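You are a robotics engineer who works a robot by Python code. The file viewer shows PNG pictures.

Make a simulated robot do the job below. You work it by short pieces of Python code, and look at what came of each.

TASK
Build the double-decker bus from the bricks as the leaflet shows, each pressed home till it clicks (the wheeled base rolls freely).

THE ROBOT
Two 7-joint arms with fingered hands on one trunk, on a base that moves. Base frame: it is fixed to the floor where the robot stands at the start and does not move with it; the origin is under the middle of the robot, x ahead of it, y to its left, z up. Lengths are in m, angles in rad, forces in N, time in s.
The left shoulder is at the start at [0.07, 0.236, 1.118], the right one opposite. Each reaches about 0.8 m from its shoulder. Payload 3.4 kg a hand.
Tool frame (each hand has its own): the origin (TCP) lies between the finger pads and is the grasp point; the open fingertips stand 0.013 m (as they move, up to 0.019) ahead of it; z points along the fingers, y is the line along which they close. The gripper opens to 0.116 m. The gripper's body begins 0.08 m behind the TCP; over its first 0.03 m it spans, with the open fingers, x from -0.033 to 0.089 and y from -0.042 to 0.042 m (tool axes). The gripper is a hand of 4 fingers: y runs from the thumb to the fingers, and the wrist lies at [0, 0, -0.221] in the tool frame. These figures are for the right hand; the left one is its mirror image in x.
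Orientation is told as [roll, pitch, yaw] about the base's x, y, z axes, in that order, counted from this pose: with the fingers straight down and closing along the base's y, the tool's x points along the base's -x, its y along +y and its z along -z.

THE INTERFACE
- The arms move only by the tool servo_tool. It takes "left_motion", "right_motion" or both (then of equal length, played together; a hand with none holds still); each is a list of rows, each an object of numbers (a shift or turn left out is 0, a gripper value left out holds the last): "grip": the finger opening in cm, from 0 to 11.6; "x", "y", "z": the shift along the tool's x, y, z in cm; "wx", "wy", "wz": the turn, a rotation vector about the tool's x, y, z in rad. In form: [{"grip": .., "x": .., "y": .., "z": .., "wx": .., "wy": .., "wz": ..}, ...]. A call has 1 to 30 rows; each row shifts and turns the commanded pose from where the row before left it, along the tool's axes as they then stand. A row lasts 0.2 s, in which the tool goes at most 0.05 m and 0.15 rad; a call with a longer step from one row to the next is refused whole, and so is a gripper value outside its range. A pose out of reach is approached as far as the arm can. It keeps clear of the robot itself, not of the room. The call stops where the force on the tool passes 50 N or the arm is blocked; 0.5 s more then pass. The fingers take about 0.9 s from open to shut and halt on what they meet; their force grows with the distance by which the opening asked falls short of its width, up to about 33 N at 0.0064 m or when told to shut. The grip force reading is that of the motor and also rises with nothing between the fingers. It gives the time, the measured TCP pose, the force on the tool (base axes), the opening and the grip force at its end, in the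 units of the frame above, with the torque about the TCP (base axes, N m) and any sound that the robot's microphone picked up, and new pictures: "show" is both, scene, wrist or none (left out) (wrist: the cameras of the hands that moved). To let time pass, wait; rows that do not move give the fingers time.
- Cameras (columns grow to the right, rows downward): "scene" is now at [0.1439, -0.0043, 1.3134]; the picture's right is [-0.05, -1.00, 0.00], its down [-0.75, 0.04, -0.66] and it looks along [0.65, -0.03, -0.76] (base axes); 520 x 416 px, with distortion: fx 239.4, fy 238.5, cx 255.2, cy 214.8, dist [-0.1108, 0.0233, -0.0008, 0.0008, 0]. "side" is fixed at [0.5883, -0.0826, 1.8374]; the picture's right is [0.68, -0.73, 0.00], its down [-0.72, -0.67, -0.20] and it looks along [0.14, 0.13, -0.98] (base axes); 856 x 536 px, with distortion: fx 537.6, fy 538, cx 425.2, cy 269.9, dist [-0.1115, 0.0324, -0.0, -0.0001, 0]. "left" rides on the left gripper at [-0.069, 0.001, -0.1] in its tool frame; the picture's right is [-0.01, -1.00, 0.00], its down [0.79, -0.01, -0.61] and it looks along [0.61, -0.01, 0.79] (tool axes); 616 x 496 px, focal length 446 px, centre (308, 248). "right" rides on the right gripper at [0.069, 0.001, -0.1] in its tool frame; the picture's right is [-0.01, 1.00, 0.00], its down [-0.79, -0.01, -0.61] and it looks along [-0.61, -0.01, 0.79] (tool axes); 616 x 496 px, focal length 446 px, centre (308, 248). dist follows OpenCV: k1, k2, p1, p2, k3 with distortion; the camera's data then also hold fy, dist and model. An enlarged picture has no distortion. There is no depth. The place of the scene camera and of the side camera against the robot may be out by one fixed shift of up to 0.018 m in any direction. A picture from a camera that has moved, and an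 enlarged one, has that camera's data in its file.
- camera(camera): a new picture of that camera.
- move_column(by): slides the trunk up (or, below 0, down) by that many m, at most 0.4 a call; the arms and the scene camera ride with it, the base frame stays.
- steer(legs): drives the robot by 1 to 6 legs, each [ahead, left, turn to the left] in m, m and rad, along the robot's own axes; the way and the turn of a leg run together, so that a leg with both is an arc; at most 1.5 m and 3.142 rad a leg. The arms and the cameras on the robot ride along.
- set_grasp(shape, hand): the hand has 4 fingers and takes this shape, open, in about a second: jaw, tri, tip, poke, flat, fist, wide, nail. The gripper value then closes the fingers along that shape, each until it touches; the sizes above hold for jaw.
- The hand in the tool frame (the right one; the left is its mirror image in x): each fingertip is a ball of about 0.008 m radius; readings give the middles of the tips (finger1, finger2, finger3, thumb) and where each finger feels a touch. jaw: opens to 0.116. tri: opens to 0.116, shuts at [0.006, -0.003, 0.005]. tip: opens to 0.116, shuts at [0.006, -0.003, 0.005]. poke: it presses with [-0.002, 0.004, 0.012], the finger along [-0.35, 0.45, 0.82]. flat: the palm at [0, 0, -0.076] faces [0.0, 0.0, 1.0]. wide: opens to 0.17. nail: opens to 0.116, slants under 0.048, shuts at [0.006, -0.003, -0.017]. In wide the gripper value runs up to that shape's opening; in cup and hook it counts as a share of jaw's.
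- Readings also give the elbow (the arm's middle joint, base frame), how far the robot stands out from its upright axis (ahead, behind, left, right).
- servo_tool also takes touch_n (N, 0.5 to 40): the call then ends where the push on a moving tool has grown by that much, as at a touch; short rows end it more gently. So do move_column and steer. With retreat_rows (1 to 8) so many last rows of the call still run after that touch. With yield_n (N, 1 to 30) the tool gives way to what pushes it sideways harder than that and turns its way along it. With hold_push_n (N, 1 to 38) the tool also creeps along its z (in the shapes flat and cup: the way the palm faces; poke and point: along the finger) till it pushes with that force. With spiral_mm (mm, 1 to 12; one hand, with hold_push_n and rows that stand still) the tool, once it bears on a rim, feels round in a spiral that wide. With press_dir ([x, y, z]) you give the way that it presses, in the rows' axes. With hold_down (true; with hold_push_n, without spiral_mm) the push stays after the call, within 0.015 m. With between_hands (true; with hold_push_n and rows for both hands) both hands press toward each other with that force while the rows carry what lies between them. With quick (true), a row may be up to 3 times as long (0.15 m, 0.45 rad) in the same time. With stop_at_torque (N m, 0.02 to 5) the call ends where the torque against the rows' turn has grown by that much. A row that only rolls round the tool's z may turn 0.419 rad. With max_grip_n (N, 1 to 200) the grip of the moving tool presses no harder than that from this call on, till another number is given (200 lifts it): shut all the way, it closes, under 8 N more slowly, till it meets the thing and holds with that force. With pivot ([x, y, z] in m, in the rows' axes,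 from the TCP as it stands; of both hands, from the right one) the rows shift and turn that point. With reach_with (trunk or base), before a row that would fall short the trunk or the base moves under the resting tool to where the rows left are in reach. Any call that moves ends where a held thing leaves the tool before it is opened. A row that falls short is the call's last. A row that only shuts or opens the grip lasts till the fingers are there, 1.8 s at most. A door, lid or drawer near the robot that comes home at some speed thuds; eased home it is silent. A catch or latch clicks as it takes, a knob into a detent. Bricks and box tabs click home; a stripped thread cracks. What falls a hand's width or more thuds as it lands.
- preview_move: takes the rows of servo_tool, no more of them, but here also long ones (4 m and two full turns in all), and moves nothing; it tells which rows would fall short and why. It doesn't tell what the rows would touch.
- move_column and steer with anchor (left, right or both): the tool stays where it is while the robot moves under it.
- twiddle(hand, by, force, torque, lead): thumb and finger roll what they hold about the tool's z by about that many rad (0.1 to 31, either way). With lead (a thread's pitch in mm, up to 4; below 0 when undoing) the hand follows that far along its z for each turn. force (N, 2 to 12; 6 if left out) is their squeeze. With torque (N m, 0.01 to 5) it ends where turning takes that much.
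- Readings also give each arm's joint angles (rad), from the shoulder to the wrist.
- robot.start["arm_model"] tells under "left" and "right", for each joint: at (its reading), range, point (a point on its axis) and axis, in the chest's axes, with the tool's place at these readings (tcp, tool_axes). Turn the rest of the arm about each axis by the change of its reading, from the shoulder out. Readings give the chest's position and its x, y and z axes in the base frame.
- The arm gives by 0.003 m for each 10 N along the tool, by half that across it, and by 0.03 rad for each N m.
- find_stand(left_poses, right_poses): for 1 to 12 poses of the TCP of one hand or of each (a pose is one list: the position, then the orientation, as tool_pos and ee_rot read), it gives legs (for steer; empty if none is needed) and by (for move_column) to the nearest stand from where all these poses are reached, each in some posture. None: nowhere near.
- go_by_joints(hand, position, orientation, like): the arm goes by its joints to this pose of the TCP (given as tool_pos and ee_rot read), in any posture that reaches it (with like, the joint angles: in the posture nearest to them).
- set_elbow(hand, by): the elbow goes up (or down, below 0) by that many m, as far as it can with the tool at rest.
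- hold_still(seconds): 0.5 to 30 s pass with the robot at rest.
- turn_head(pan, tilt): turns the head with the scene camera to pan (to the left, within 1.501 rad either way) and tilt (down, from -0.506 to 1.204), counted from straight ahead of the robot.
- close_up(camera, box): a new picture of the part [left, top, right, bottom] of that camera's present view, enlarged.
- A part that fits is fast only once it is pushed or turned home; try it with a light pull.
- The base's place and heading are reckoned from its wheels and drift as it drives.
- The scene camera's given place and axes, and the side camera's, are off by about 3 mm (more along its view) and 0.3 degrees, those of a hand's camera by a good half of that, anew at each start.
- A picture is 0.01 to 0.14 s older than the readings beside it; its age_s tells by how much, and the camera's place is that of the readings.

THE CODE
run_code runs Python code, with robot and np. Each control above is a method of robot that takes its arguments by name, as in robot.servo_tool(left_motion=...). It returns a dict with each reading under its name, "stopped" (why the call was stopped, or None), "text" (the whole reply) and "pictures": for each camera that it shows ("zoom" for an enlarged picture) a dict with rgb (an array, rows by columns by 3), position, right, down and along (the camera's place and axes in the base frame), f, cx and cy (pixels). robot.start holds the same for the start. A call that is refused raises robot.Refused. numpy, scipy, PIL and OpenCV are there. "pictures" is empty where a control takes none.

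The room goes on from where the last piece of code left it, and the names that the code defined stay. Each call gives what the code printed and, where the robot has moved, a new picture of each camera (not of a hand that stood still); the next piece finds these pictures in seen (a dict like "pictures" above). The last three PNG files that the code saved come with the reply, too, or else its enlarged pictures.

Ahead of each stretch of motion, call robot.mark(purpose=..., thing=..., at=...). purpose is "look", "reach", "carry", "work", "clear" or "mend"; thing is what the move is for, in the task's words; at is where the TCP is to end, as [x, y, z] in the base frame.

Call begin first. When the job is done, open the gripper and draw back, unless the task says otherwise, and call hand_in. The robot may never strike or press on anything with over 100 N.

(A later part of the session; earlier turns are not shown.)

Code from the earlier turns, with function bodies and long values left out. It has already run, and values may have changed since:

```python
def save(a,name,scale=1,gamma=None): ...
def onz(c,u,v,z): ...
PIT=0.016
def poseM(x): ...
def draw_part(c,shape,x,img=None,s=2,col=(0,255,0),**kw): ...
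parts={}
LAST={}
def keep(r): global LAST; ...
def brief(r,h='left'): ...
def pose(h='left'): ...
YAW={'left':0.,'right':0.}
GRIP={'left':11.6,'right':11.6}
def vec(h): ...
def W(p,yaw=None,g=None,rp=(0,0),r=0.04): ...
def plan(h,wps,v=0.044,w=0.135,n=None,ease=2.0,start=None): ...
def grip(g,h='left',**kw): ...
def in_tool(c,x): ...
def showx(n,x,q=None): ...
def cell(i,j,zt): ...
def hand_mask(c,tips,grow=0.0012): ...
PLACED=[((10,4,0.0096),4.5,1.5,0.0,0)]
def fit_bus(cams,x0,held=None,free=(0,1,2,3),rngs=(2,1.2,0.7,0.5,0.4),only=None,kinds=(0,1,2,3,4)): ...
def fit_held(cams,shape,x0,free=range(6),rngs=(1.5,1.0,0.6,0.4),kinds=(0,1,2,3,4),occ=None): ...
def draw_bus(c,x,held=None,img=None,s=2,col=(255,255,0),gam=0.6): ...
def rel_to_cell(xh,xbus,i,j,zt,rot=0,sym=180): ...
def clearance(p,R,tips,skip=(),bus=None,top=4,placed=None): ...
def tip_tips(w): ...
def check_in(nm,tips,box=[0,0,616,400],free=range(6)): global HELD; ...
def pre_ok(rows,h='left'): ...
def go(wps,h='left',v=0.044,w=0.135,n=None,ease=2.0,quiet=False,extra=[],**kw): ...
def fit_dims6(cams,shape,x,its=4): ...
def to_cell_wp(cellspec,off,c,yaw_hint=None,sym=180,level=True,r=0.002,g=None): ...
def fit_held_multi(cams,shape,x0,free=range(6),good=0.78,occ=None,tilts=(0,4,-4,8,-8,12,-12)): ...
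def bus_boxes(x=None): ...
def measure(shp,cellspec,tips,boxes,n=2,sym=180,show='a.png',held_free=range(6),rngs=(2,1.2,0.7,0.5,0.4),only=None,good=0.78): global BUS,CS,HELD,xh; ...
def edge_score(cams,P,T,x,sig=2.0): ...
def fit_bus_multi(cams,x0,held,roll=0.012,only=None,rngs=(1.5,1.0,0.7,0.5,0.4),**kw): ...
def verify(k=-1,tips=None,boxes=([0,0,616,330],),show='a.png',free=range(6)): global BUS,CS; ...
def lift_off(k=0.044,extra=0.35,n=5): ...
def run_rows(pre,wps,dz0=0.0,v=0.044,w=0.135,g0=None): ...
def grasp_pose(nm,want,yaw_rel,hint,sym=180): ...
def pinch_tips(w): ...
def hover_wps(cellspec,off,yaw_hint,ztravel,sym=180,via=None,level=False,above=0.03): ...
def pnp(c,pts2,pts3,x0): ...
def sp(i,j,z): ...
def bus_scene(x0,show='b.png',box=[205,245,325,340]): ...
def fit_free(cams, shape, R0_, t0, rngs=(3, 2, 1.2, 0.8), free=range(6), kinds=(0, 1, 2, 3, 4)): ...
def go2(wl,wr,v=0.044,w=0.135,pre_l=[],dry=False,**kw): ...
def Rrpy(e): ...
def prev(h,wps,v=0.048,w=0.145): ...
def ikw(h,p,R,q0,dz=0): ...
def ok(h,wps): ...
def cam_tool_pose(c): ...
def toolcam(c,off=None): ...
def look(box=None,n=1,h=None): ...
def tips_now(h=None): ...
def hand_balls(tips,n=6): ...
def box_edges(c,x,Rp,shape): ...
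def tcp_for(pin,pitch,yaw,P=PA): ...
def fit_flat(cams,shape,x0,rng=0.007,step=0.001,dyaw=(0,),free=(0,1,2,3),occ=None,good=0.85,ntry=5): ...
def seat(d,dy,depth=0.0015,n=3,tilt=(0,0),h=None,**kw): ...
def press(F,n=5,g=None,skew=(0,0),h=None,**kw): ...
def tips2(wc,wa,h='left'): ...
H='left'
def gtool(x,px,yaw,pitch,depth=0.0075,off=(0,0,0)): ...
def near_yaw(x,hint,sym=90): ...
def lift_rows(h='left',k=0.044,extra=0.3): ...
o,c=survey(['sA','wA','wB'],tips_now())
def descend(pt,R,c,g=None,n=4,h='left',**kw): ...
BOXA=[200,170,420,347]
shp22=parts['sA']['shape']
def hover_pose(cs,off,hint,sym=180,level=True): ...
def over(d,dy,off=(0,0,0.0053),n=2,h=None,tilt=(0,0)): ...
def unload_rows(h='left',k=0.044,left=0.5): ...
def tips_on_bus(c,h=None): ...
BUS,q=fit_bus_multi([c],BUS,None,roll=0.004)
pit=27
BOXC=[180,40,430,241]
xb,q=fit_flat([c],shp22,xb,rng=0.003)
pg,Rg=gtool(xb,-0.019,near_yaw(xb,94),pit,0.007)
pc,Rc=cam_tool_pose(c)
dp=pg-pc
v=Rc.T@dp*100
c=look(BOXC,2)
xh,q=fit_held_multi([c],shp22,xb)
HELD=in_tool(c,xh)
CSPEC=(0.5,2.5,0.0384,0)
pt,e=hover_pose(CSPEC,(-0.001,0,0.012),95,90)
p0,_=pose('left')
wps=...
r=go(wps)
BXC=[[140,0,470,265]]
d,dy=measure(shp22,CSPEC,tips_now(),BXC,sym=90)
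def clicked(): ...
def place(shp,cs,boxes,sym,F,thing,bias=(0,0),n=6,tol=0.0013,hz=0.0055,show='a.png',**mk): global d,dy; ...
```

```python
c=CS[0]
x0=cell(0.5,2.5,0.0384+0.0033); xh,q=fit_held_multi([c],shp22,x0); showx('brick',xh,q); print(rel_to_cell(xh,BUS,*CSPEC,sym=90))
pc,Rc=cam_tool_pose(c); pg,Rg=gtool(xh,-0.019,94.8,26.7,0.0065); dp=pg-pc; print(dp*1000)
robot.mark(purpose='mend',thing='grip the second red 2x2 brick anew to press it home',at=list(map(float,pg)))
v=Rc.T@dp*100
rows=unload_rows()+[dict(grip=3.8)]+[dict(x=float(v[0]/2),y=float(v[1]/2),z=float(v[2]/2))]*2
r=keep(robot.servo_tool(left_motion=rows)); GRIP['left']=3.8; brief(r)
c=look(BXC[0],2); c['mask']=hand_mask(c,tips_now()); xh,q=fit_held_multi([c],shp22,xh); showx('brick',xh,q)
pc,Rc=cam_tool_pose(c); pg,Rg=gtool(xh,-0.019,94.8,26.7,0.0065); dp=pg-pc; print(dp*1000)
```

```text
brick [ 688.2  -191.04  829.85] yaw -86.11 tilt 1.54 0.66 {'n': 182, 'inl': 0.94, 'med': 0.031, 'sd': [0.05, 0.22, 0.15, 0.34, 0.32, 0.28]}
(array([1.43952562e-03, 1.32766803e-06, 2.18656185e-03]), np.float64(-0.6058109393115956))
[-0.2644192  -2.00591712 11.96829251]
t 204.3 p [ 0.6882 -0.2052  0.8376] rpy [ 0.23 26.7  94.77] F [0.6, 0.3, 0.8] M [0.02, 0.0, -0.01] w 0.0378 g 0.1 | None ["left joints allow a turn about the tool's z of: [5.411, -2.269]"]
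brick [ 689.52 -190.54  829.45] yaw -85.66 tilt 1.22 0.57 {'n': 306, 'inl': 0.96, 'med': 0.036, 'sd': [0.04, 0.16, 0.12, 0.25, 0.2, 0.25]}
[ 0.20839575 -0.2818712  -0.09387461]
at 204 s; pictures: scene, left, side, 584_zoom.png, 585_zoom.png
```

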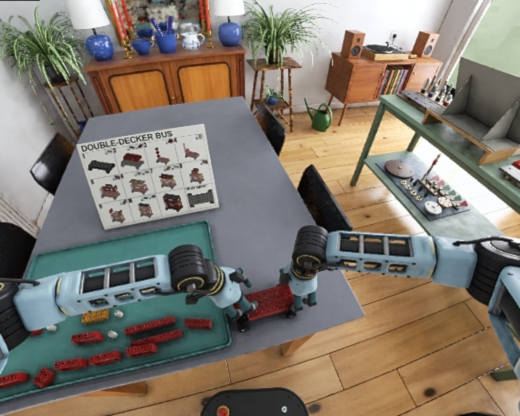

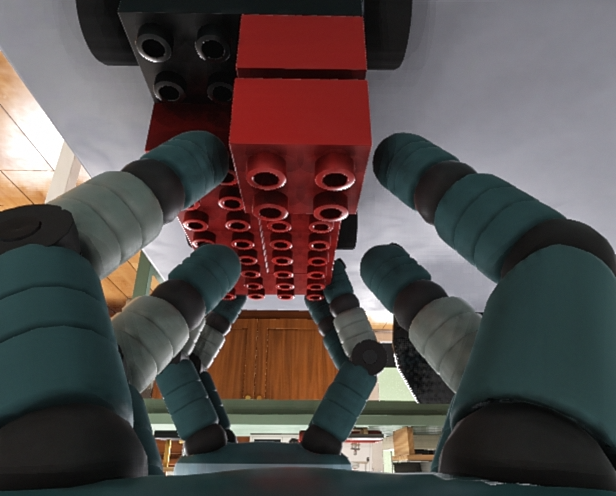

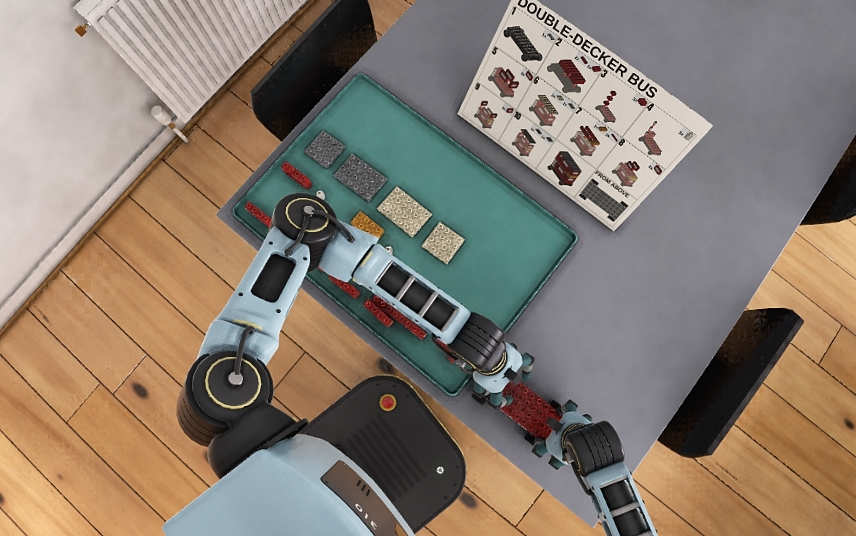

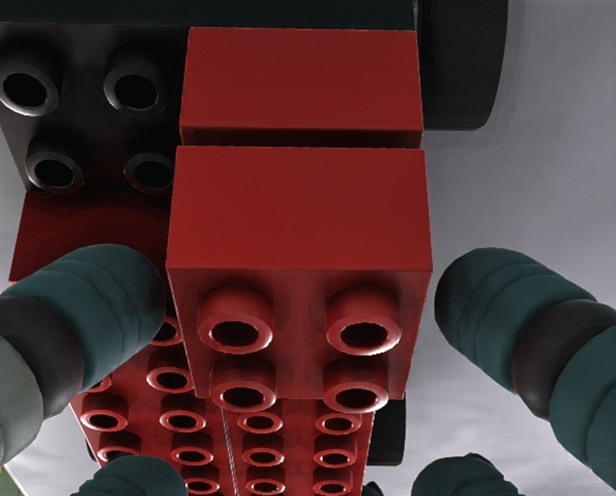

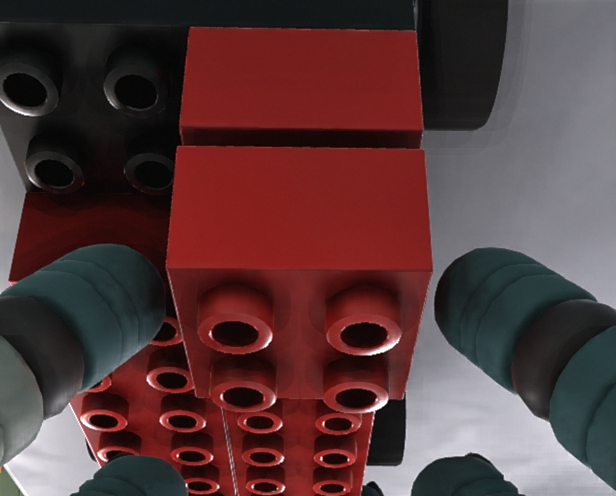

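```python
def press_pos(F,gap,h=None,step=0.25,k=0.044,still=1,**kw):
    h=h or H; p,R=pose(h); dz=gap*100+max(0,F-LAST[h+'_ft_force'][2])*k; n=max(2,int(np.ceil(dz/step))); u=R.T@[0,0,-1.]*dz/n
    r=keep(robot.servo_tool(**{h+'_motion':[dict(zip('xyz',map(float,u)))]*n+[dict(z=0.0)]*still},**kw)); brief(r,h); return clicked()
r=grip(0.8,max_grip_n=28)
robot.mark(purpose='work',thing='press the second red 2x2 brick home',at=list(map(float,pose('left')[0]-[0,0,0.003])))
ck=clicked() or press_pos(17,0.0025); print(ck,tips_now())
HELD=in_tool(c,xh); d,dy=measure(shp22,CSPEC,tips_now(),BXC,sym=90)
```

```text
t 205.4 p [ 0.6883 -0.2053  0.8373] rpy [ 0.23 26.7  94.77] F [0.5, -0.2, 0.1] M [0.01, 0.04, -0.04] w 0.0226 g 27.8 | None ['left_mean force: [0.81, 0.04, 0.42]', 'left_touch: [[-0.0191, 0.0168, 0.0048], -, -, [-0.0179, -0.0147, 0.004]]', "left joints allow a turn about the tool's z of: [5.411, -2.269]"]
   tips [[-0.0188, 0.0212, 0.0055], [0.0191, 0.0055, -0.0007], [0.0189, -0.0039, -0.0012], [-0.0175, -0.0191, 0.0033]]
t 206.6 p [ 0.6899 -0.2044  0.8331] rpy [6.000e-02 2.676e+01 9.488e+01] F [1.7, 1.7, 14.7] M [0.22, 0.09, -0.02] w 0.0235 g 28.1 | None ['left_touch: [[-0.0188, 0.0174, 0.004], -, -, [-0.0186, -0.0145, 0.0042]]', "left joints allow a turn about the tool's z of: [5.411, -2.269]", 'heard: click']
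True [[-0.0196, 0.0215, 0.0041], [0.0191, 0.0055, -0.0007], [0.0189, -0.0039, -0.0012], [-0.0175, -0.0191, 0.0033]]
held [ 687.82 -191.29  828.08] yaw -85.40 tilt 0.06 -0.02 {'n': 228, 'inl': 0.97, 'med': 0.045, 'sd': [0.04, 0.29, 0.18, 0.27, 0.25, 0.27]}
bus  [ 677.03 -255.98  789.99] yaw -85.38 tilt 0.00 0.00 {'n': 463, 'inl': 0.81, 'med': 0.093, 'sd': [0.06, 0.1, 0.08, 0.06]}
off along/across/up [ 0.39 -0.02 -0.31] yaw -0.02 in hand [-15.85   0.89  -2.82]
at 207 s; pictures: scene, left, side, a.png
```

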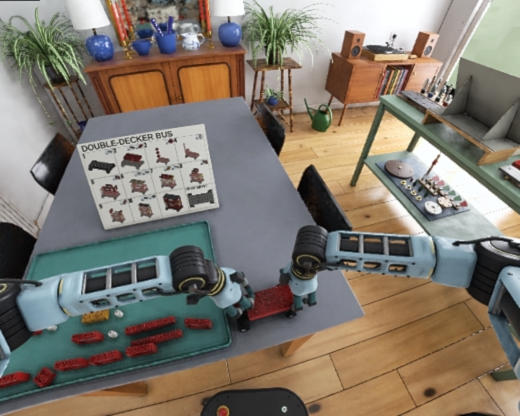

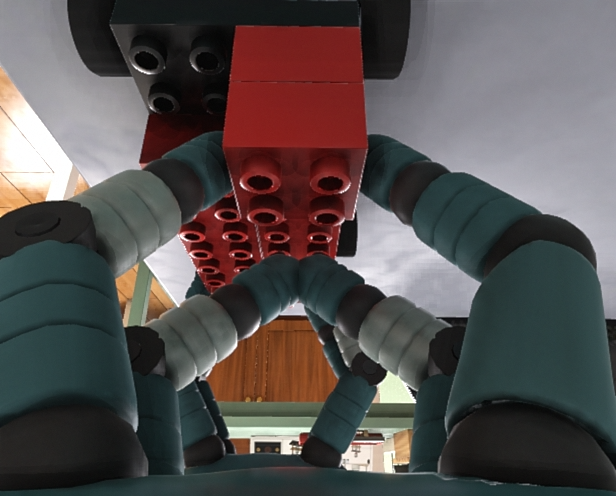

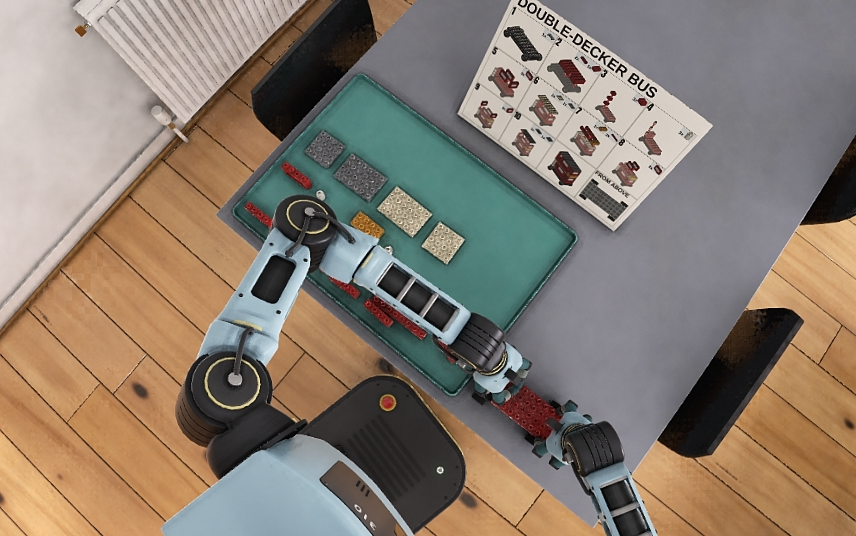

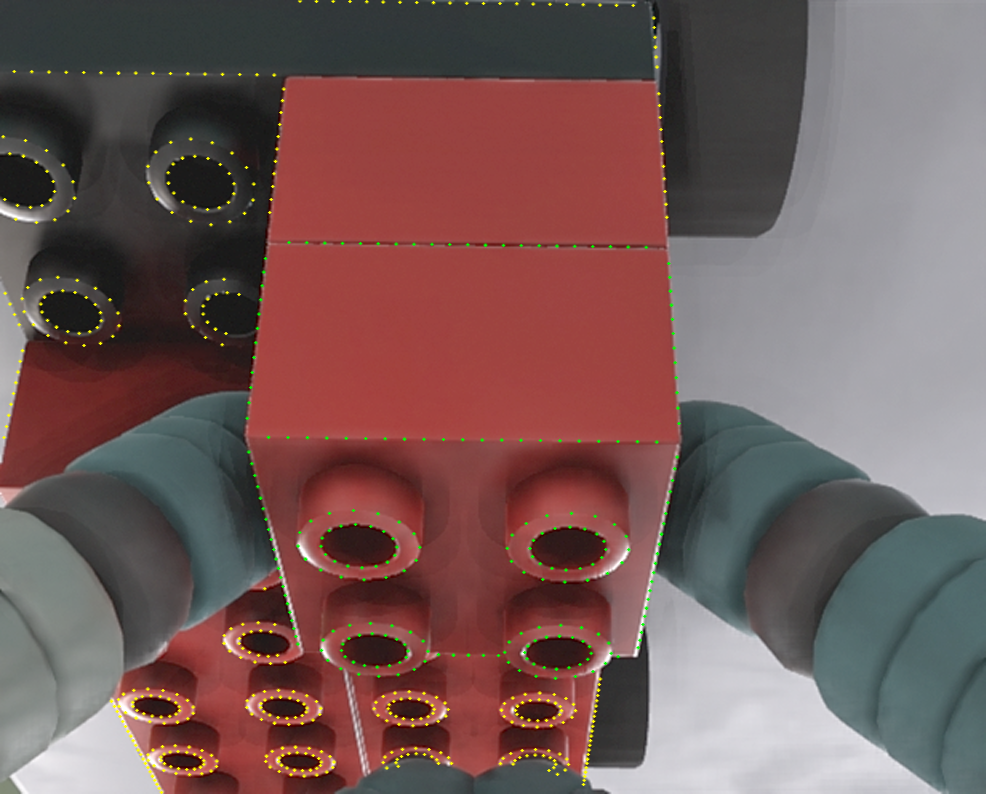

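```python
PLACED.append((shp22,0.5,2.5,0.0384,0))
parts['wB']['x'][:3]=[0.596,0.385,0.7994]; parts['wD']['x'][:3]=[0.609,0.2375,0.7994]; parts['wC']['x'][2]=0.7994
RIM=dict(a=np.array([0.5655,0.3932]),b=np.array([0.5784,0.1671]),z=0.769)
def rim_dist(Bl):
    t=RIM['b']-RIM['a']; t=t/np.linalg.norm(t); n=np.array([-t[1],t[0]]); s=(Bl[:,:2]-RIM['a'])@n
    return (np.hypot(s,np.maximum(Bl[:,2]-RIM['z'],0))-Bl[:,3]-0.0018).min()*1000
def clear_all(p,R,tips,skip):
    Bl=hand_balls(tips,7); Bl[:,:3]=Bl[:,:3]@R.T+p
    return sorted(clearance(p,R,tips,skip=skip,top=2)+[(round(float(rim_dist(Bl)),1),'rim',-1)])
def search_grip(nm,half,yaws,pitches,pairs=(0.019,-0.019),depth=0.0065,mis=16,top=10):
    x=parts[nm]['x']; out=[]
    for px in pairs:
        for yw in yaws:
            m=(yw-np.degrees(x[3])+45)%90-45
            if len(parts[nm]['shape'])==3 and abs(m)>mis: continue
            w=(half/np.cos(np.radians(m)) if len(parts[nm]['shape'])==3 else half)+0.008/np.cos(np.radians(m) if len(parts[nm]['shape'])==3 else 0)+0.003
            for pit in pitches:
                p,R=gtool(x,px,yw,pit,depth)
                a=clear_all(p,R,tips2(w,w),(nm,)); b=clear_all(p,R,tips2(0.008,half+0.003) if px>0 else tips2(half+0.003,0.006),(nm,))
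                out.append((min(a[0][0],b[0][0]),'away' if px>0 else 'cam',yw,pit,round(m),a[:2],b[:1]))
    out.sort(key=lambda o:-o[0])
    for o in out[:top]: print(o)
    return out
res=search_grip('sB',0.0158,range(-50,216,4),range(-30,36,5),top=16)
```

```text
(1.4, 'away', 158, -20, 12, [(1.4, 'rim', -1), (3.3, 'wB', 3)], [(2.8, 'wD', 1)])
(1.4, 'away', 158, -15, 12, [(1.4, 'rim', -1), (4.1, 'wB', 3)], [(4.8, 'rim', -1)])
(1.4, 'away', 158, -10, 12, [(1.4, 'rim', -1), (2.7, 'wB', 2)], [(4.4, 'rim', -1)])
(1.4, 'cam', -22, 10, 12, [(1.4, 'rim', -1), (2.7, 'wB', 0)], [(4.8, 'rim', -1)])
(1.4, 'cam', -22, 15, 12, [(1.4, 'rim', -1), (4.1, 'wB', 1)], [(4.8, 'rim', -1)])
(1.4, 'cam', -22, 20, 12, [(1.4, 'rim', -1), (3.3, 'wB', 1)], [(2.8, 'wD', 3)])
(0.4, 'away', 158, -25, 12, [(1.4, 'rim', -1), (2.2, 'wD', 1)], [(0.4, 'wD', 1)])
(0.4, 'cam', -22, 25, 12, [(1.4, 'rim', -1), (2.2, 'wD', 3)], [(0.4, 'wD', 3)])
(-0.0, 'away', 154, -30, 8, [(-0.0, 'rim', -1), (0.4, 'wB', 3)], [(0.7, 'wD', 1)])
(-0.0, 'away', 154, -25, 8, [(-0.0, 'rim', -1), (0.3, 'wB', 3)], [(3.2, 'wD', 1)])
(-0.0, 'away', 154, -20, 8, [(-0.0, 'rim', -1), (0.6, 'wB', 3)], [(3.7, 'rim', -1)])
(-0.0, 'away', 154, -15, 8, [(-0.0, 'rim', -1), (1.3, 'wB', 3)], [(3.7, 'rim', -1)])
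(-0.0, 'away', 154, -10, 8, [(-0.0, 'rim', -1), (1.8, 'wB', 3)], [(3.5, 'rim', -1)])
(-0.0, 'cam', -26, 10, 8, [(-0.0, 'rim', -1), (1.8, 'wB', 1)], [(3.7, 'rim', -1)])
(-0.0, 'cam', -26, 15, 8, [(-0.0, 'rim', -1), (1.3, 'wB', 1)], [(3.7, 'rim', -1)])
(-0.0, 'cam', -26, 20, 8, [(-0.0, 'rim', -1), (0.6, 'wB', 1)], [(3.7, 'rim', -1)])
at 207 s; pictures: none, as the robot has not moved
```

```python
def release_go2(g_open,wps,h='left',v=0.044,w=0.135,**kw):
    pre=unload_rows(h)+[dict(grip=float(g_open))]; GRIP[h]=g_open
    st=vec(h); st[2]+=min(LAST[h+'_ft_force'][2],35)*0.00008
    rows,X=plan(h,wps,v,w,start=st); pre_ok(rows,h); allr=pre+rows
    if len(allr)>30: keep(robot.servo_tool(**{h+'_motion':pre})); allr=rows
    r=keep(robot.servo_tool(**{h+'_motion':allr},**kw))
    YAW[h]=np.degrees(X[-1,5]);GRIP[h]=X[-1,6]; err=np.array(r[h+'_tool_pos'])-X[-1,:3]
    brief(r,h); print('   err mm',(err*1000).round(2),'rows',len(allr))
    if np.linalg.norm(err)>0.014: raise RuntimeError('fell short')
    return r
x=parts['sB']['x']; pg,Rg=gtool(x,0.019,158,-15,0.0065); p0,_=pose('left')
wps=[W(p0+[0,0.002,0.04],95,4.0,rp=(0,25),r=0.02),W([0.72,0.08,0.885],125,4.0,rp=(0,5),r=0.15),W(pg+[0.005,0,0.085],158,4.0,rp=(0,-15),r=0.03),W(pg+[0,0,0.047],158,4.0,rp=(0,-15))]
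print(pg,prev('left',wps))
robot.mark(purpose='reach',thing='third red 2x2 brick',at=list(map(float,pg)))
r=release_go2(3.9,wps); brief(r,'right')
c=look(None,2); c['mask']=hand_mask(c,tips_now()); im=None
for nm,dyw in (('sB',(-6,0,6)),('wB',(0,)),('wD',(0,))):
    xb,q=fit_flat([c],parts[nm]['shape'],parts[nm]['x'],rng=0.006,step=0.0015,dyaw=dyw); showx(nm,xb,q); im=draw_part(c,parts[nm]['shape'],xb,im,s=1.6); o[nm]=xb
save(im,'a.png')
```

```text
[0.57654643 0.3115808  0.78344719] (15, 'every row is in reach')
t 212.4 p [0.579  0.3101 0.8281] rpy [  0.4  -15.18 157.79] F [0.3, -1.2, 0.3] M [0.02, 0.0, 0.03] w 0.0411 g 0.1 | None ["left joints allow a turn about the tool's z of: [4.538, -1.396]"]
   err mm [ 2.45 -1.48 -2.35] rows 20
t 212.4 p [ 0.6831 -0.3384  0.8087] rpy [-0.23 -0.34 94.65] F [0.2, -0.1, 3.5] M [0.08, 0.0, 0.04] w 0.0407 g 0.1 | None ["left joints allow a turn about the tool's z of: [4.538, -1.396]"]
sB [593.46 306.57 779.36] yaw -34.39 tilt 0.00 0.00 {'n': 315, 'inl': 0.8, 'med': 0.105, 'sd': [0.16, 0.07, 0.45, 0.21]}
wB [598.6  385.26 797.32] yaw -84.52 tilt 0.00 0.00 {'n': 144, 'inl': 0.82, 'med': 0.057, 'sd': [0.25, 0.33, 0.65, 0.29]}
wD [611.33 237.64 796.93] yaw -88.21 tilt 0.00 0.00 {'n': 98, 'inl': 0.82, 'med': 0.061, 'sd': [0.94, 0.7, 1.63, 0.62]}
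at 212 s; pictures: scene, left, side, a.png
```

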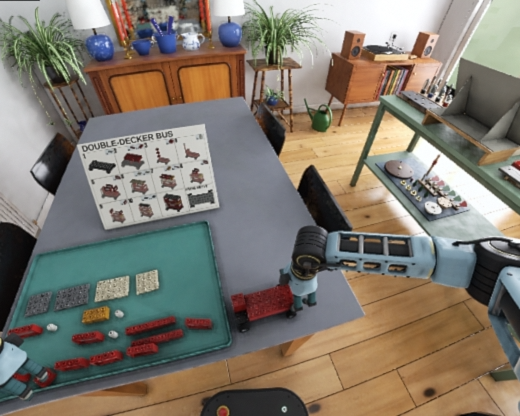

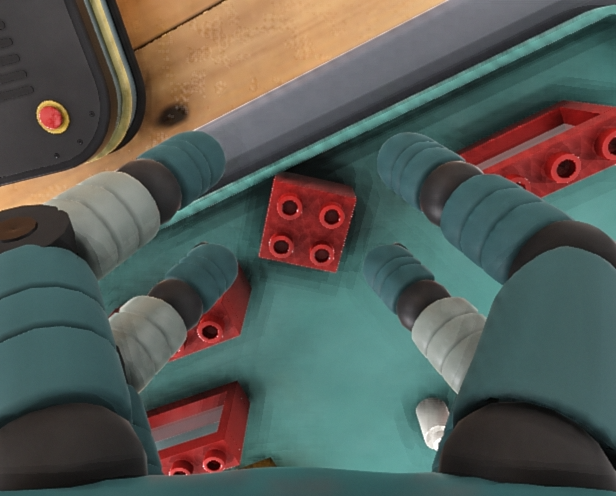

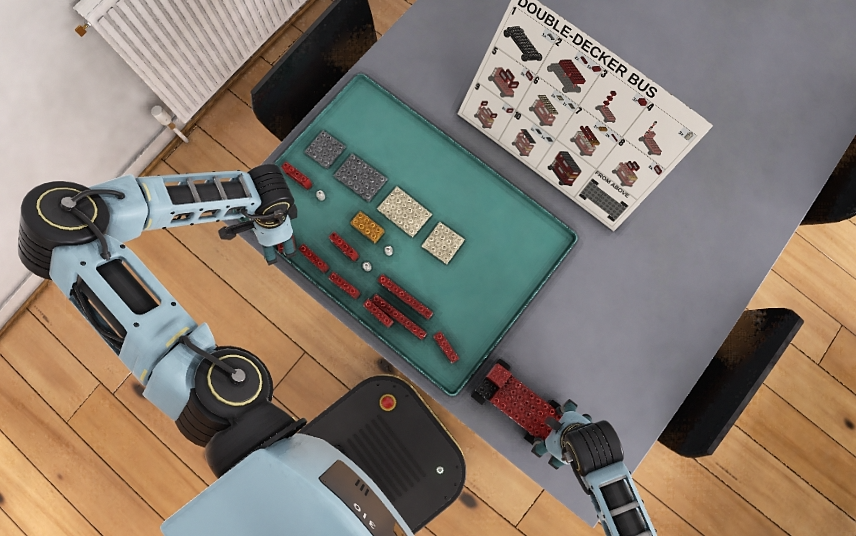

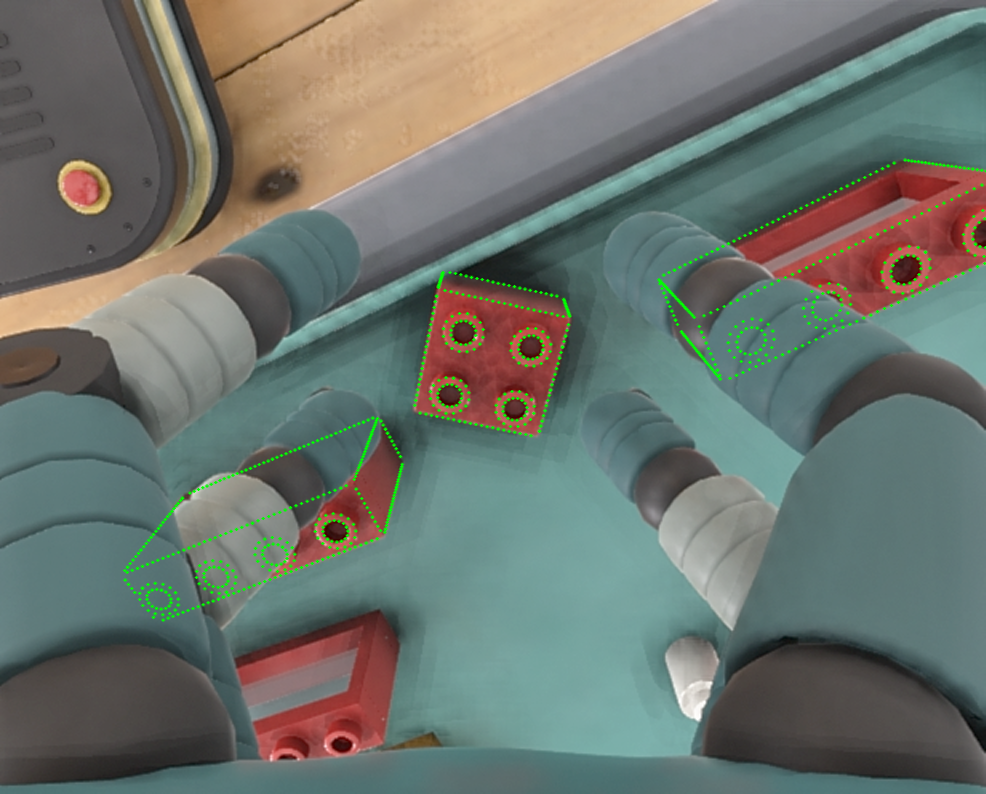

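```python
for nm in ('sB','wB','wD'): parts[nm]['x']=o[nm]
parts['sB']['x'][2]=0.7800
for nm in ('wB','wD'): parts[nm]['x'][2]=0.799
a=onz(c,880/1.6,52/1.6,0.770); b=onz(c,300/1.6,335/1.6,0.770); print(a,b); RIM['a']=a[:2]; RIM['b']=b[:2]
res=search_grip('sB',0.0158,range(150,166,2),range(-22,-7,3),pairs=(0.019,),mis=20,top=8)
pg,Rg=gtool(parts['sB']['x'],0.019,159,-16,0.0065)
for dz in (0,0.01,0.02,0.03): print(dz,clear_all(pg+[0,0,dz],Rg,tips2(0.028,0.028),('sB',)),clearance(pg+[0,0,dz],Rg,tips2(0.028,0.028),top=1))
```

```text
[0.56111396 0.41047227 0.77      ] [0.57158826 0.26425109 0.77      ]
(3.8, 'away', 158, -19, 12, [(3.8, 'rim', -1), (4.3, 'wB', 2)], [(4.4, 'wD', 1)])
(3.2, 'away', 158, -16, 12, [(3.2, 'wB', 2), (3.8, 'rim', -1)], [(5.8, 'rim', -1)])
(3.0, 'away', 156, -19, 10, [(3.0, 'rim', -1), (3.4, 'wB', 3)], [(5.7, 'wD', 1)])
(3.0, 'away', 156, -16, 10, [(3.0, 'rim', -1), (3.8, 'wB', 3)], [(5.6, 'rim', -1)])
(3.0, 'away', 156, -13, 10, [(3.0, 'rim', -1), (3.5, 'wB', 2)], [(3.9, 'rim', -1)])
(2.9, 'away', 156, -22, 10, [(2.9, 'wB', 3), (3.0, 'rim', -1)], [(4.3, 'wD', 1)])
(2.9, 'away', 158, -22, 12, [(3.8, 'rim', -1), (4.2, 'wB', 3)], [(2.9, 'wD', 1)])
(2.8, 'away', 160, -19, 14, [(2.8, 'wB', 2), (4.5, 'rim', -1)], [(3.1, 'wD', 1)])
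0 [(2.3, 'wB', 2), (3.9, 'rim', -1), (7.3, 'wD', 1)] [(2.3, 'wB', 2)]
0.01 [(4.6, 'wB', 2), (9.1, 'wD', 1), (9.6, 'rim', -1)] [(3.8, 'sB', 2)]
0.02 [(8.3, 'wB', 2), (10.9, 'wD', 1), (17.9, 'rim', -1)] [(8.3, 'wB', 2)]
0.03 [(12.6, 'wB', 2), (14.0, 'wD', 1), (27.1, 'rim', -1)] [(12.6, 'wB', 2)]
at 212 s; pictures: none, as the robot has not moved
```

```python
pg,Rg=gtool(parts['sB']['x'],0.019,157,-18,0.007)
r=descend(pg,Rg,c,g=4.0,n=6)
c=look(BOXA,2); c['mask']=hand_mask(c,tips_now()); xb,q=fit_flat([c],shp22,parts['sB']['x'],rng=0.003); showx('sB',xb,q)
pg,Rg=gtool(xb,0.019,157,-18,0.007); pc,Rc=cam_tool_pose(c); dp=pg-pc; print('left to go',(dp*1000).round(2))
assert np.abs(dp).max()<0.004 and abs(LAST['left_ft_force'][2])<2.5
v=Rc.T@dp*100
r=keep(robot.servo_tool(left_motion=([dict(x=float(v[0]),y=float(v[1]),z=float(v[2]))] if np.abs(dp).max()>0.0008 else [])+[dict(grip=1.0)],max_grip_n=10)); GRIP['left']=1.0; brief(r); print(tips_now())
c=look(BOXA,2); c['mask']=hand_mask(c,tips_now())
xh,q=fit_flat([c],shp22,xb,rng=0.003,dyaw=(0,4,8,12)); xh,q=fit_held([c],shp22,xh,rngs=(0.8,0.5,0.4)); showx('held',xh,q); HELD=in_tool(c,xh); print(HELD[0]*1000)
save(draw_part(c,shp22,xh,s=1.0),'a.png')
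```

```text
move [ -0.5   2.  -42.2] [ 1.37  2.54 -0.74]
t 214.2 p [0.5787 0.3123 0.7865] rpy [ -0.23 -17.7  157.33] F [0.4, 0.4, 0.2] M [0.01, -0.01, -0.01] w 0.0411 g 0.0 | None ["left joints allow a turn about the tool's z of: [4.538, -1.396]"]
sB [593.73 307.29 779.49] yaw -34.40 tilt 0.00 0.00 {'n': 320, 'inl': 0.98, 'med': 0.045, 'sd': [0.1, 0.05, 0.23, 0.16]}
left to go [ 0.09  0.85 -1.72]
t 216.6 p [0.5778 0.3128 0.7866] rpy [-1.1000e-01 -1.7760e+01  1.5722e+02] F [0.6, -0.5, 11.3] M [-0.06, -0.2, 0.01] w 0.0122 g 0.0 | None ["left joints allow a turn about the tool's z of: [4.538, -1.396]"]
[[-0.0188, 0.009, 0.003], [0.0184, 0.0178, 0.0056], [0.0193, -0.019, 0.0052], [-0.0187, -0.012, 0.0044]]
held [593.72 307.1  779.51] yaw -22.84 tilt -0.22 -0.25 {'n': 258, 'inl': 1.0, 'med': 0.046, 'sd': [0.1, 0.06, 0.25, 0.25, 0.39, 0.29]}
[17.92556518 -0.15273315  1.10481203]
at 217 s; pictures: scene, left, side, a.png
```

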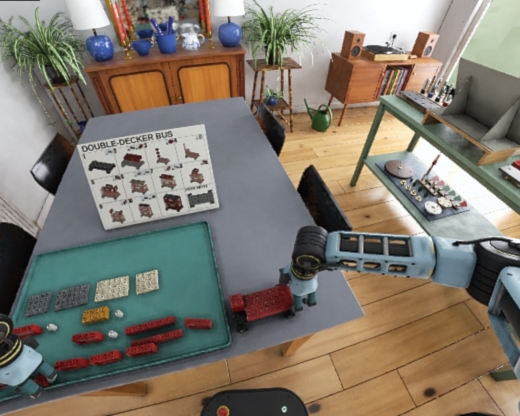

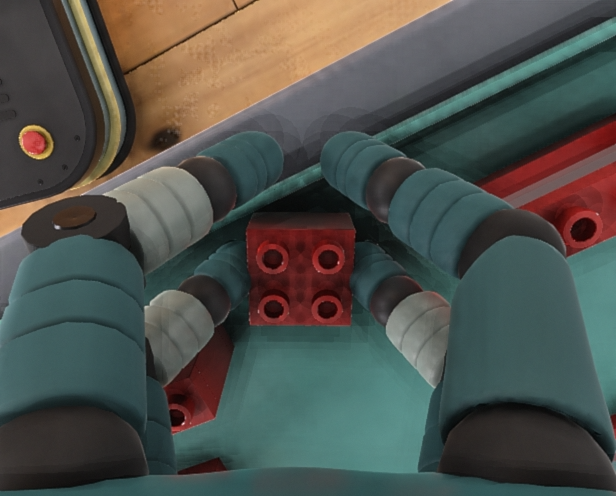

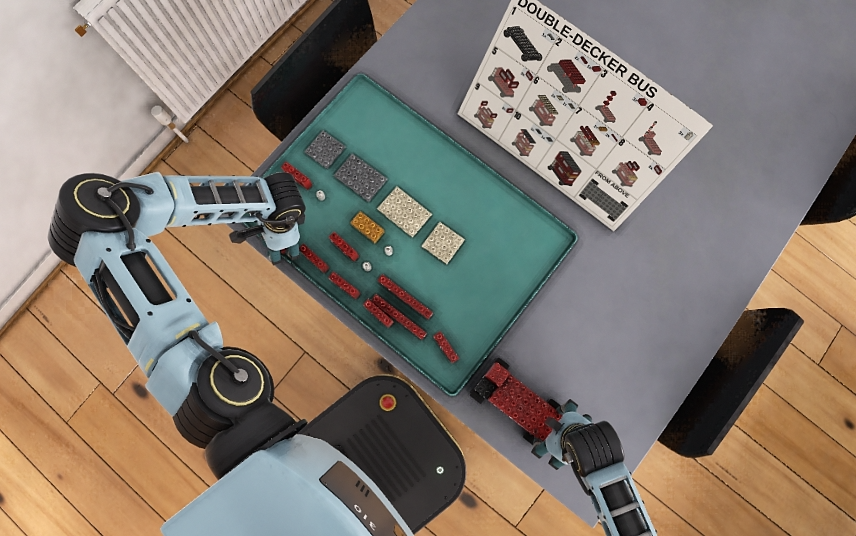

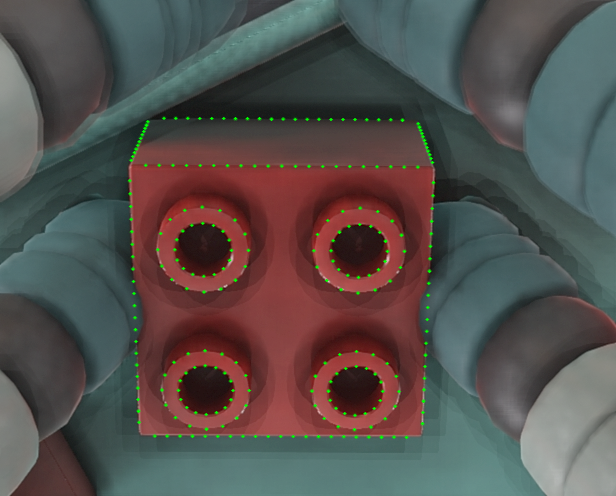

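```python
CSPEC=(0.5,2.5,0.0576,0); parts.pop('sB')
BUS[:3]=[0.677,-0.2555,0.7885]
pt,e=hover_pose(CSPEC,(0,0,0.012),185,90); print(pt,e)
p0,_=pose('left')
wps=[W(p0+[0,0,0.075],rp=(0,-18),r=0.03),W([0.68,0.10,0.885],170,rp=(0,-18),r=0.15),W(pt+[0,0.01,0.022],e[2],rp=e[:2],r=0.02),W(pt,e[2],rp=e[:2])]
print(prev('left',wps))
robot.mark(purpose='carry',thing='third red 2x2 brick onto the stack',at=list(map(float,pt)))
r=go(wps); brief(r,'right'); print(tips_now())
d,dy=measure(shp22,CSPEC,tips_now(),[[130,100,480,382]],sym=90)
```

```text
[ 0.67117057 -0.19194751  0.86473961] [ -0.2200786  -18.17204668 184.71838144]
(15, 'every row is in reach')
t 223.7 p [ 0.6697 -0.1926  0.8612] rpy [  -0.23  -18.11 -175.61] F [0.7, -0.4, 0.3] M [0.01, 0.01, -0.02] w 0.0112 g 0.1 | None ['left_touch: [-, [0.0183, 0.0163, 0.0065], [0.0189, -0.0161, 0.0055], -]', "left joints allow a turn about the tool's z of: [5.934, 0.0]"]
   err mm [-1.47 -0.65 -3.54] rows 16
t 223.7 p [ 0.6831 -0.339   0.8085] rpy [-0.17 -0.52 94.6 ] F [0.0, -0.7, 6.9] M [0.12, 0.02, 0.0] w 0.0404 g 0.1 | None ['left_touch: [-, [0.0183, 0.0163, 0.0065], [0.0189, -0.0161, 0.0055], -]', "left joints allow a turn about the tool's z of: [5.934, 0.0]"]
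[[-0.0186, 0.0129, 0.0047], [0.0192, 0.0169, 0.0059], [0.0187, -0.0163, 0.0062], [-0.019, -0.0134, 0.0047]]
held [ 688.67 -190.67  854.04] yaw 4.27 tilt -0.46 0.78 {'n': 238, 'inl': 0.92, 'med': 0.053, 'sd': [0.13, 0.04, 0.3, 0.26, 0.44, 0.31]}
bus  [ 676.38 -246.01  788.97] yaw -85.36 tilt 0.00 0.00 {'n': 359, 'inl': 0.74, 'med': 0.099, 'sd': [0.06, 0.06, 0.23, 0.07]}
off along/across/up [9.84 0.72 7.47] yaw -0.37 in hand [19.5  -0.17  1.37]
at 224 s; pictures: scene, left, side, a.png
```

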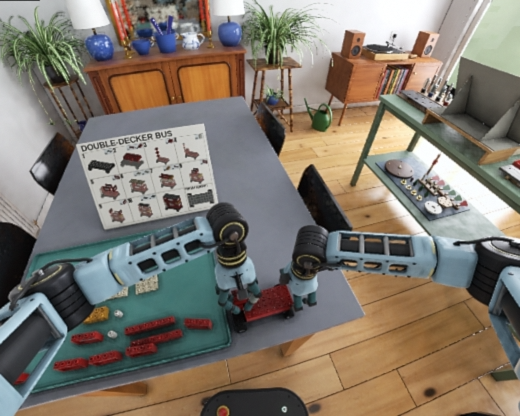

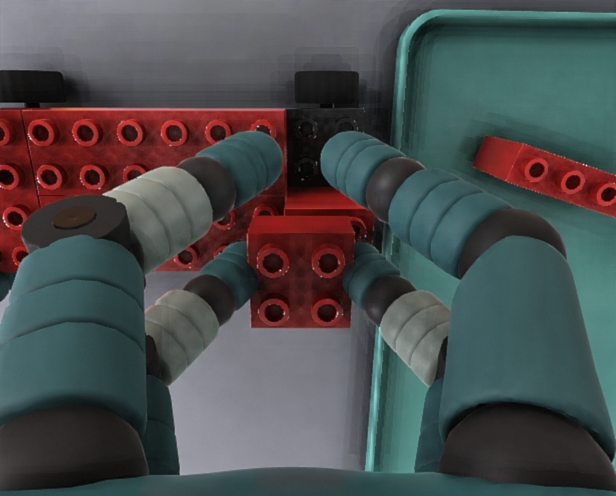

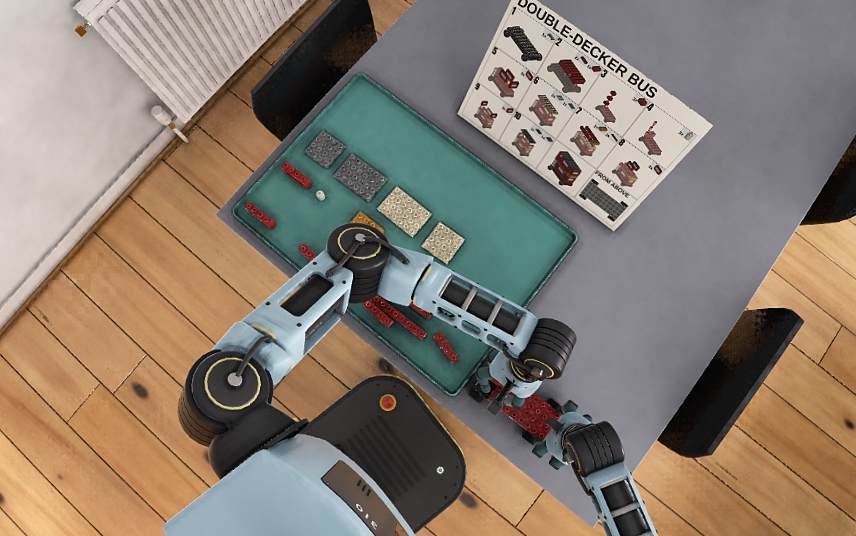

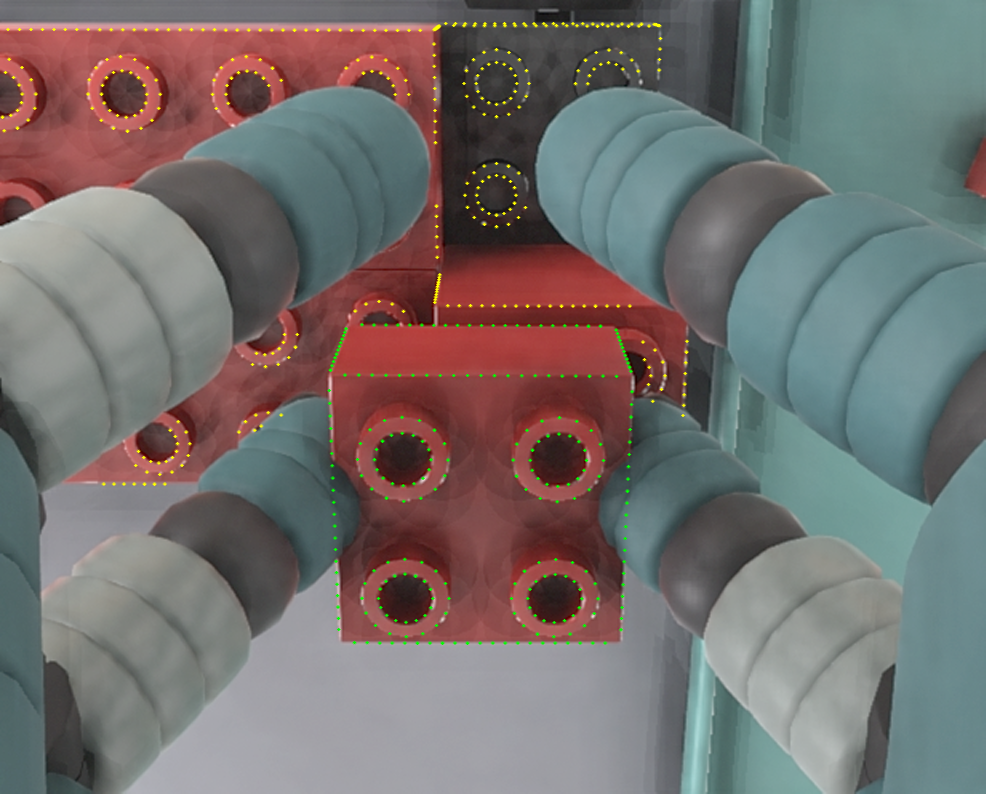

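```python
cr=look(None,2,h='right'); cr['mask']=hand_mask(cr,tips_now('right'))
xr,q=fit_bus_multi([cr],BUS,None); showx('bus (right cam)',xr,q)
x6,q=fit_bus([cr],xr,None,free=range(6),rngs=(0.8,0.5,0.4)); showx('6dof',x6,q)
B0=BUS; BUS=xr; print(tips_on_bus(cr,'right')); BUS=B0
save(draw_bus(cr,xr,s=1.6),'a.png'); print(LAST['text'].split('right_tool_pos')[1][:600])
```

```text
bus (right cam) [ 676.45 -244.33  790.06] yaw -85.37 tilt 0.00 0.00 {'n': 1108, 'inl': 0.72, 'med': 0.132, 'sd': [0.04, 0.12, 0.09, 0.05]}
6dof [ 676.38 -244.28  790.05] yaw -85.34 tilt 0.03 0.15 {'n': 1108, 'inl': 0.72, 'med': 0.129, 'sd': [0.06, 0.17, 0.09, 0.05, 0.07, 0.09]}
[[11.62 -0.12 14.29]
 [ 9.29 -0.61 12.98]
 [ 9.22  3.5  13.6 ]
 [11.55  3.11 15.07]]
: [0.6831, -0.339, 0.8085]
right_ee_rot: [-0.003, -0.009, 1.651]
right_ft_force: [0.0, -0.7, 6.9]
right_still pressing with: 5
right_moment: [0.12, 0.02, 0.0]
right_gripper_width: 0.0404
right_grasp_force: 0.1
right_shape: jaw
right_fingertips: [[0.0191, 0.0256, 0.0044], [-0.0182, 0.0334, 0.006], [-0.0192, -0.0324, 0.0056], [0.018, -0.0261, 0.0038]]
right_touch: [-, [-0.018, 0.0319, 0.0066], [-0.0191, -0.0315, 0.0059], -]
right_joint angles: [1.126, 0.702, -1.662, 1.855, -2.016, 1.307, 0.995]
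right_elbow: [0.5203, -0.583, 1.1175]
left joints allow a turn about the tool's z of: [5.934, 0.0]
tru
at 224 s; pictures: a.png
```

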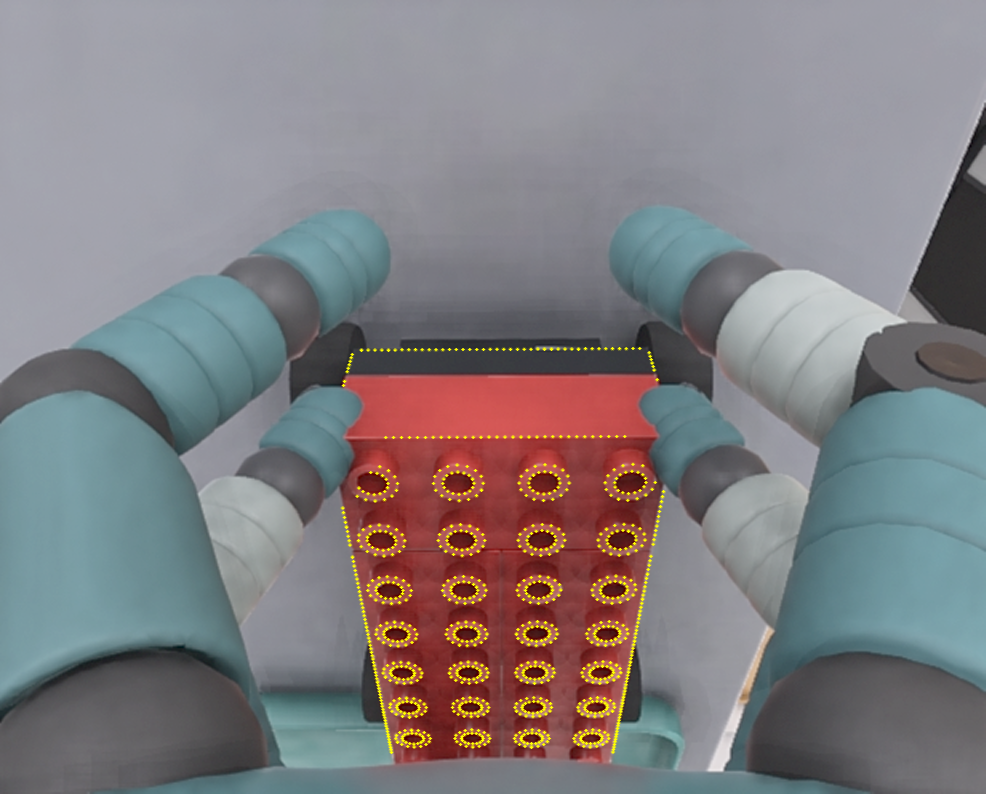

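```python
Rb,_=poseM(xr); p,R=pose('right')
robot.mark(purpose='mend',thing='grip the bus anew by the red 2x4 brick to hold it',at=list(map(float,p-Rb@[0.015,0,0])))
v=R.T@(-Rb@np.array([0.0152,-0.0005,0.001]))*100
rows=unload_rows('right')+[dict(grip=7.0)]+[dict(x=float(v[0]/2),y=float(v[1]/2),z=float(v[2]/2))]*2
r=keep(robot.servo_tool(right_motion=rows)); GRIP['right']=7.0; brief(r,'right')
def bus_from(h,box=None,held=None,roll=0.012,show=None,x0=None):
    c=look(box,2,h=h); c['mask']=hand_mask(c,tips_now(h)); x,q=fit_bus_multi([c],BUS if x0 is None else x0,held,roll=roll); showx('bus '+h,x,q)
    pc,Rc=cam_tool_pose(c); tl=np.array(tips_now(h)); Rb,tb=poseM(x); L=(pc+tl@Rc.T-tb)@Rb
    print('   tips',np.c_[L[:,:2]/PIT+[4.5,1.5],L[:,2]*1000].round(2).tolist())
    if show: save(draw_bus(c,x,held,s=1.4),show)
    return x,c
xr,cr=bus_from('right',[150,190,470,448],x0=xr,show='a.png')
```

```text
t 227.7 p [ 0.6831 -0.3242  0.809 ] rpy [-0.23 -0.29 94.6 ] F [-0.9, -0.2, 0.9] M [-0.02, -0.02, -0.01] w 0.0689 g 0.0 | None ['left_touch: [-, [0.0188, 0.0161, 0.0062], [0.019, -0.0157, 0.0058], -]', "right joints allow a turn about the tool's z of: [2.094, -4.189]"]
bus right [ 676.24 -246.49  790.95] yaw -85.03 tilt 0.00 0.00 {'n': 1070, 'inl': 0.9, 'med': 0.078, 'sd': [0.03, 0.08, 0.07, 0.04]}
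   tips [[10.69, -1.29, 14.66], [8.34, -1.25, 14.16], [8.33, 4.17, 15.2], [10.75, 4.11, 15.2]]
at 228 s; pictures: scene, right, side, a.png
```

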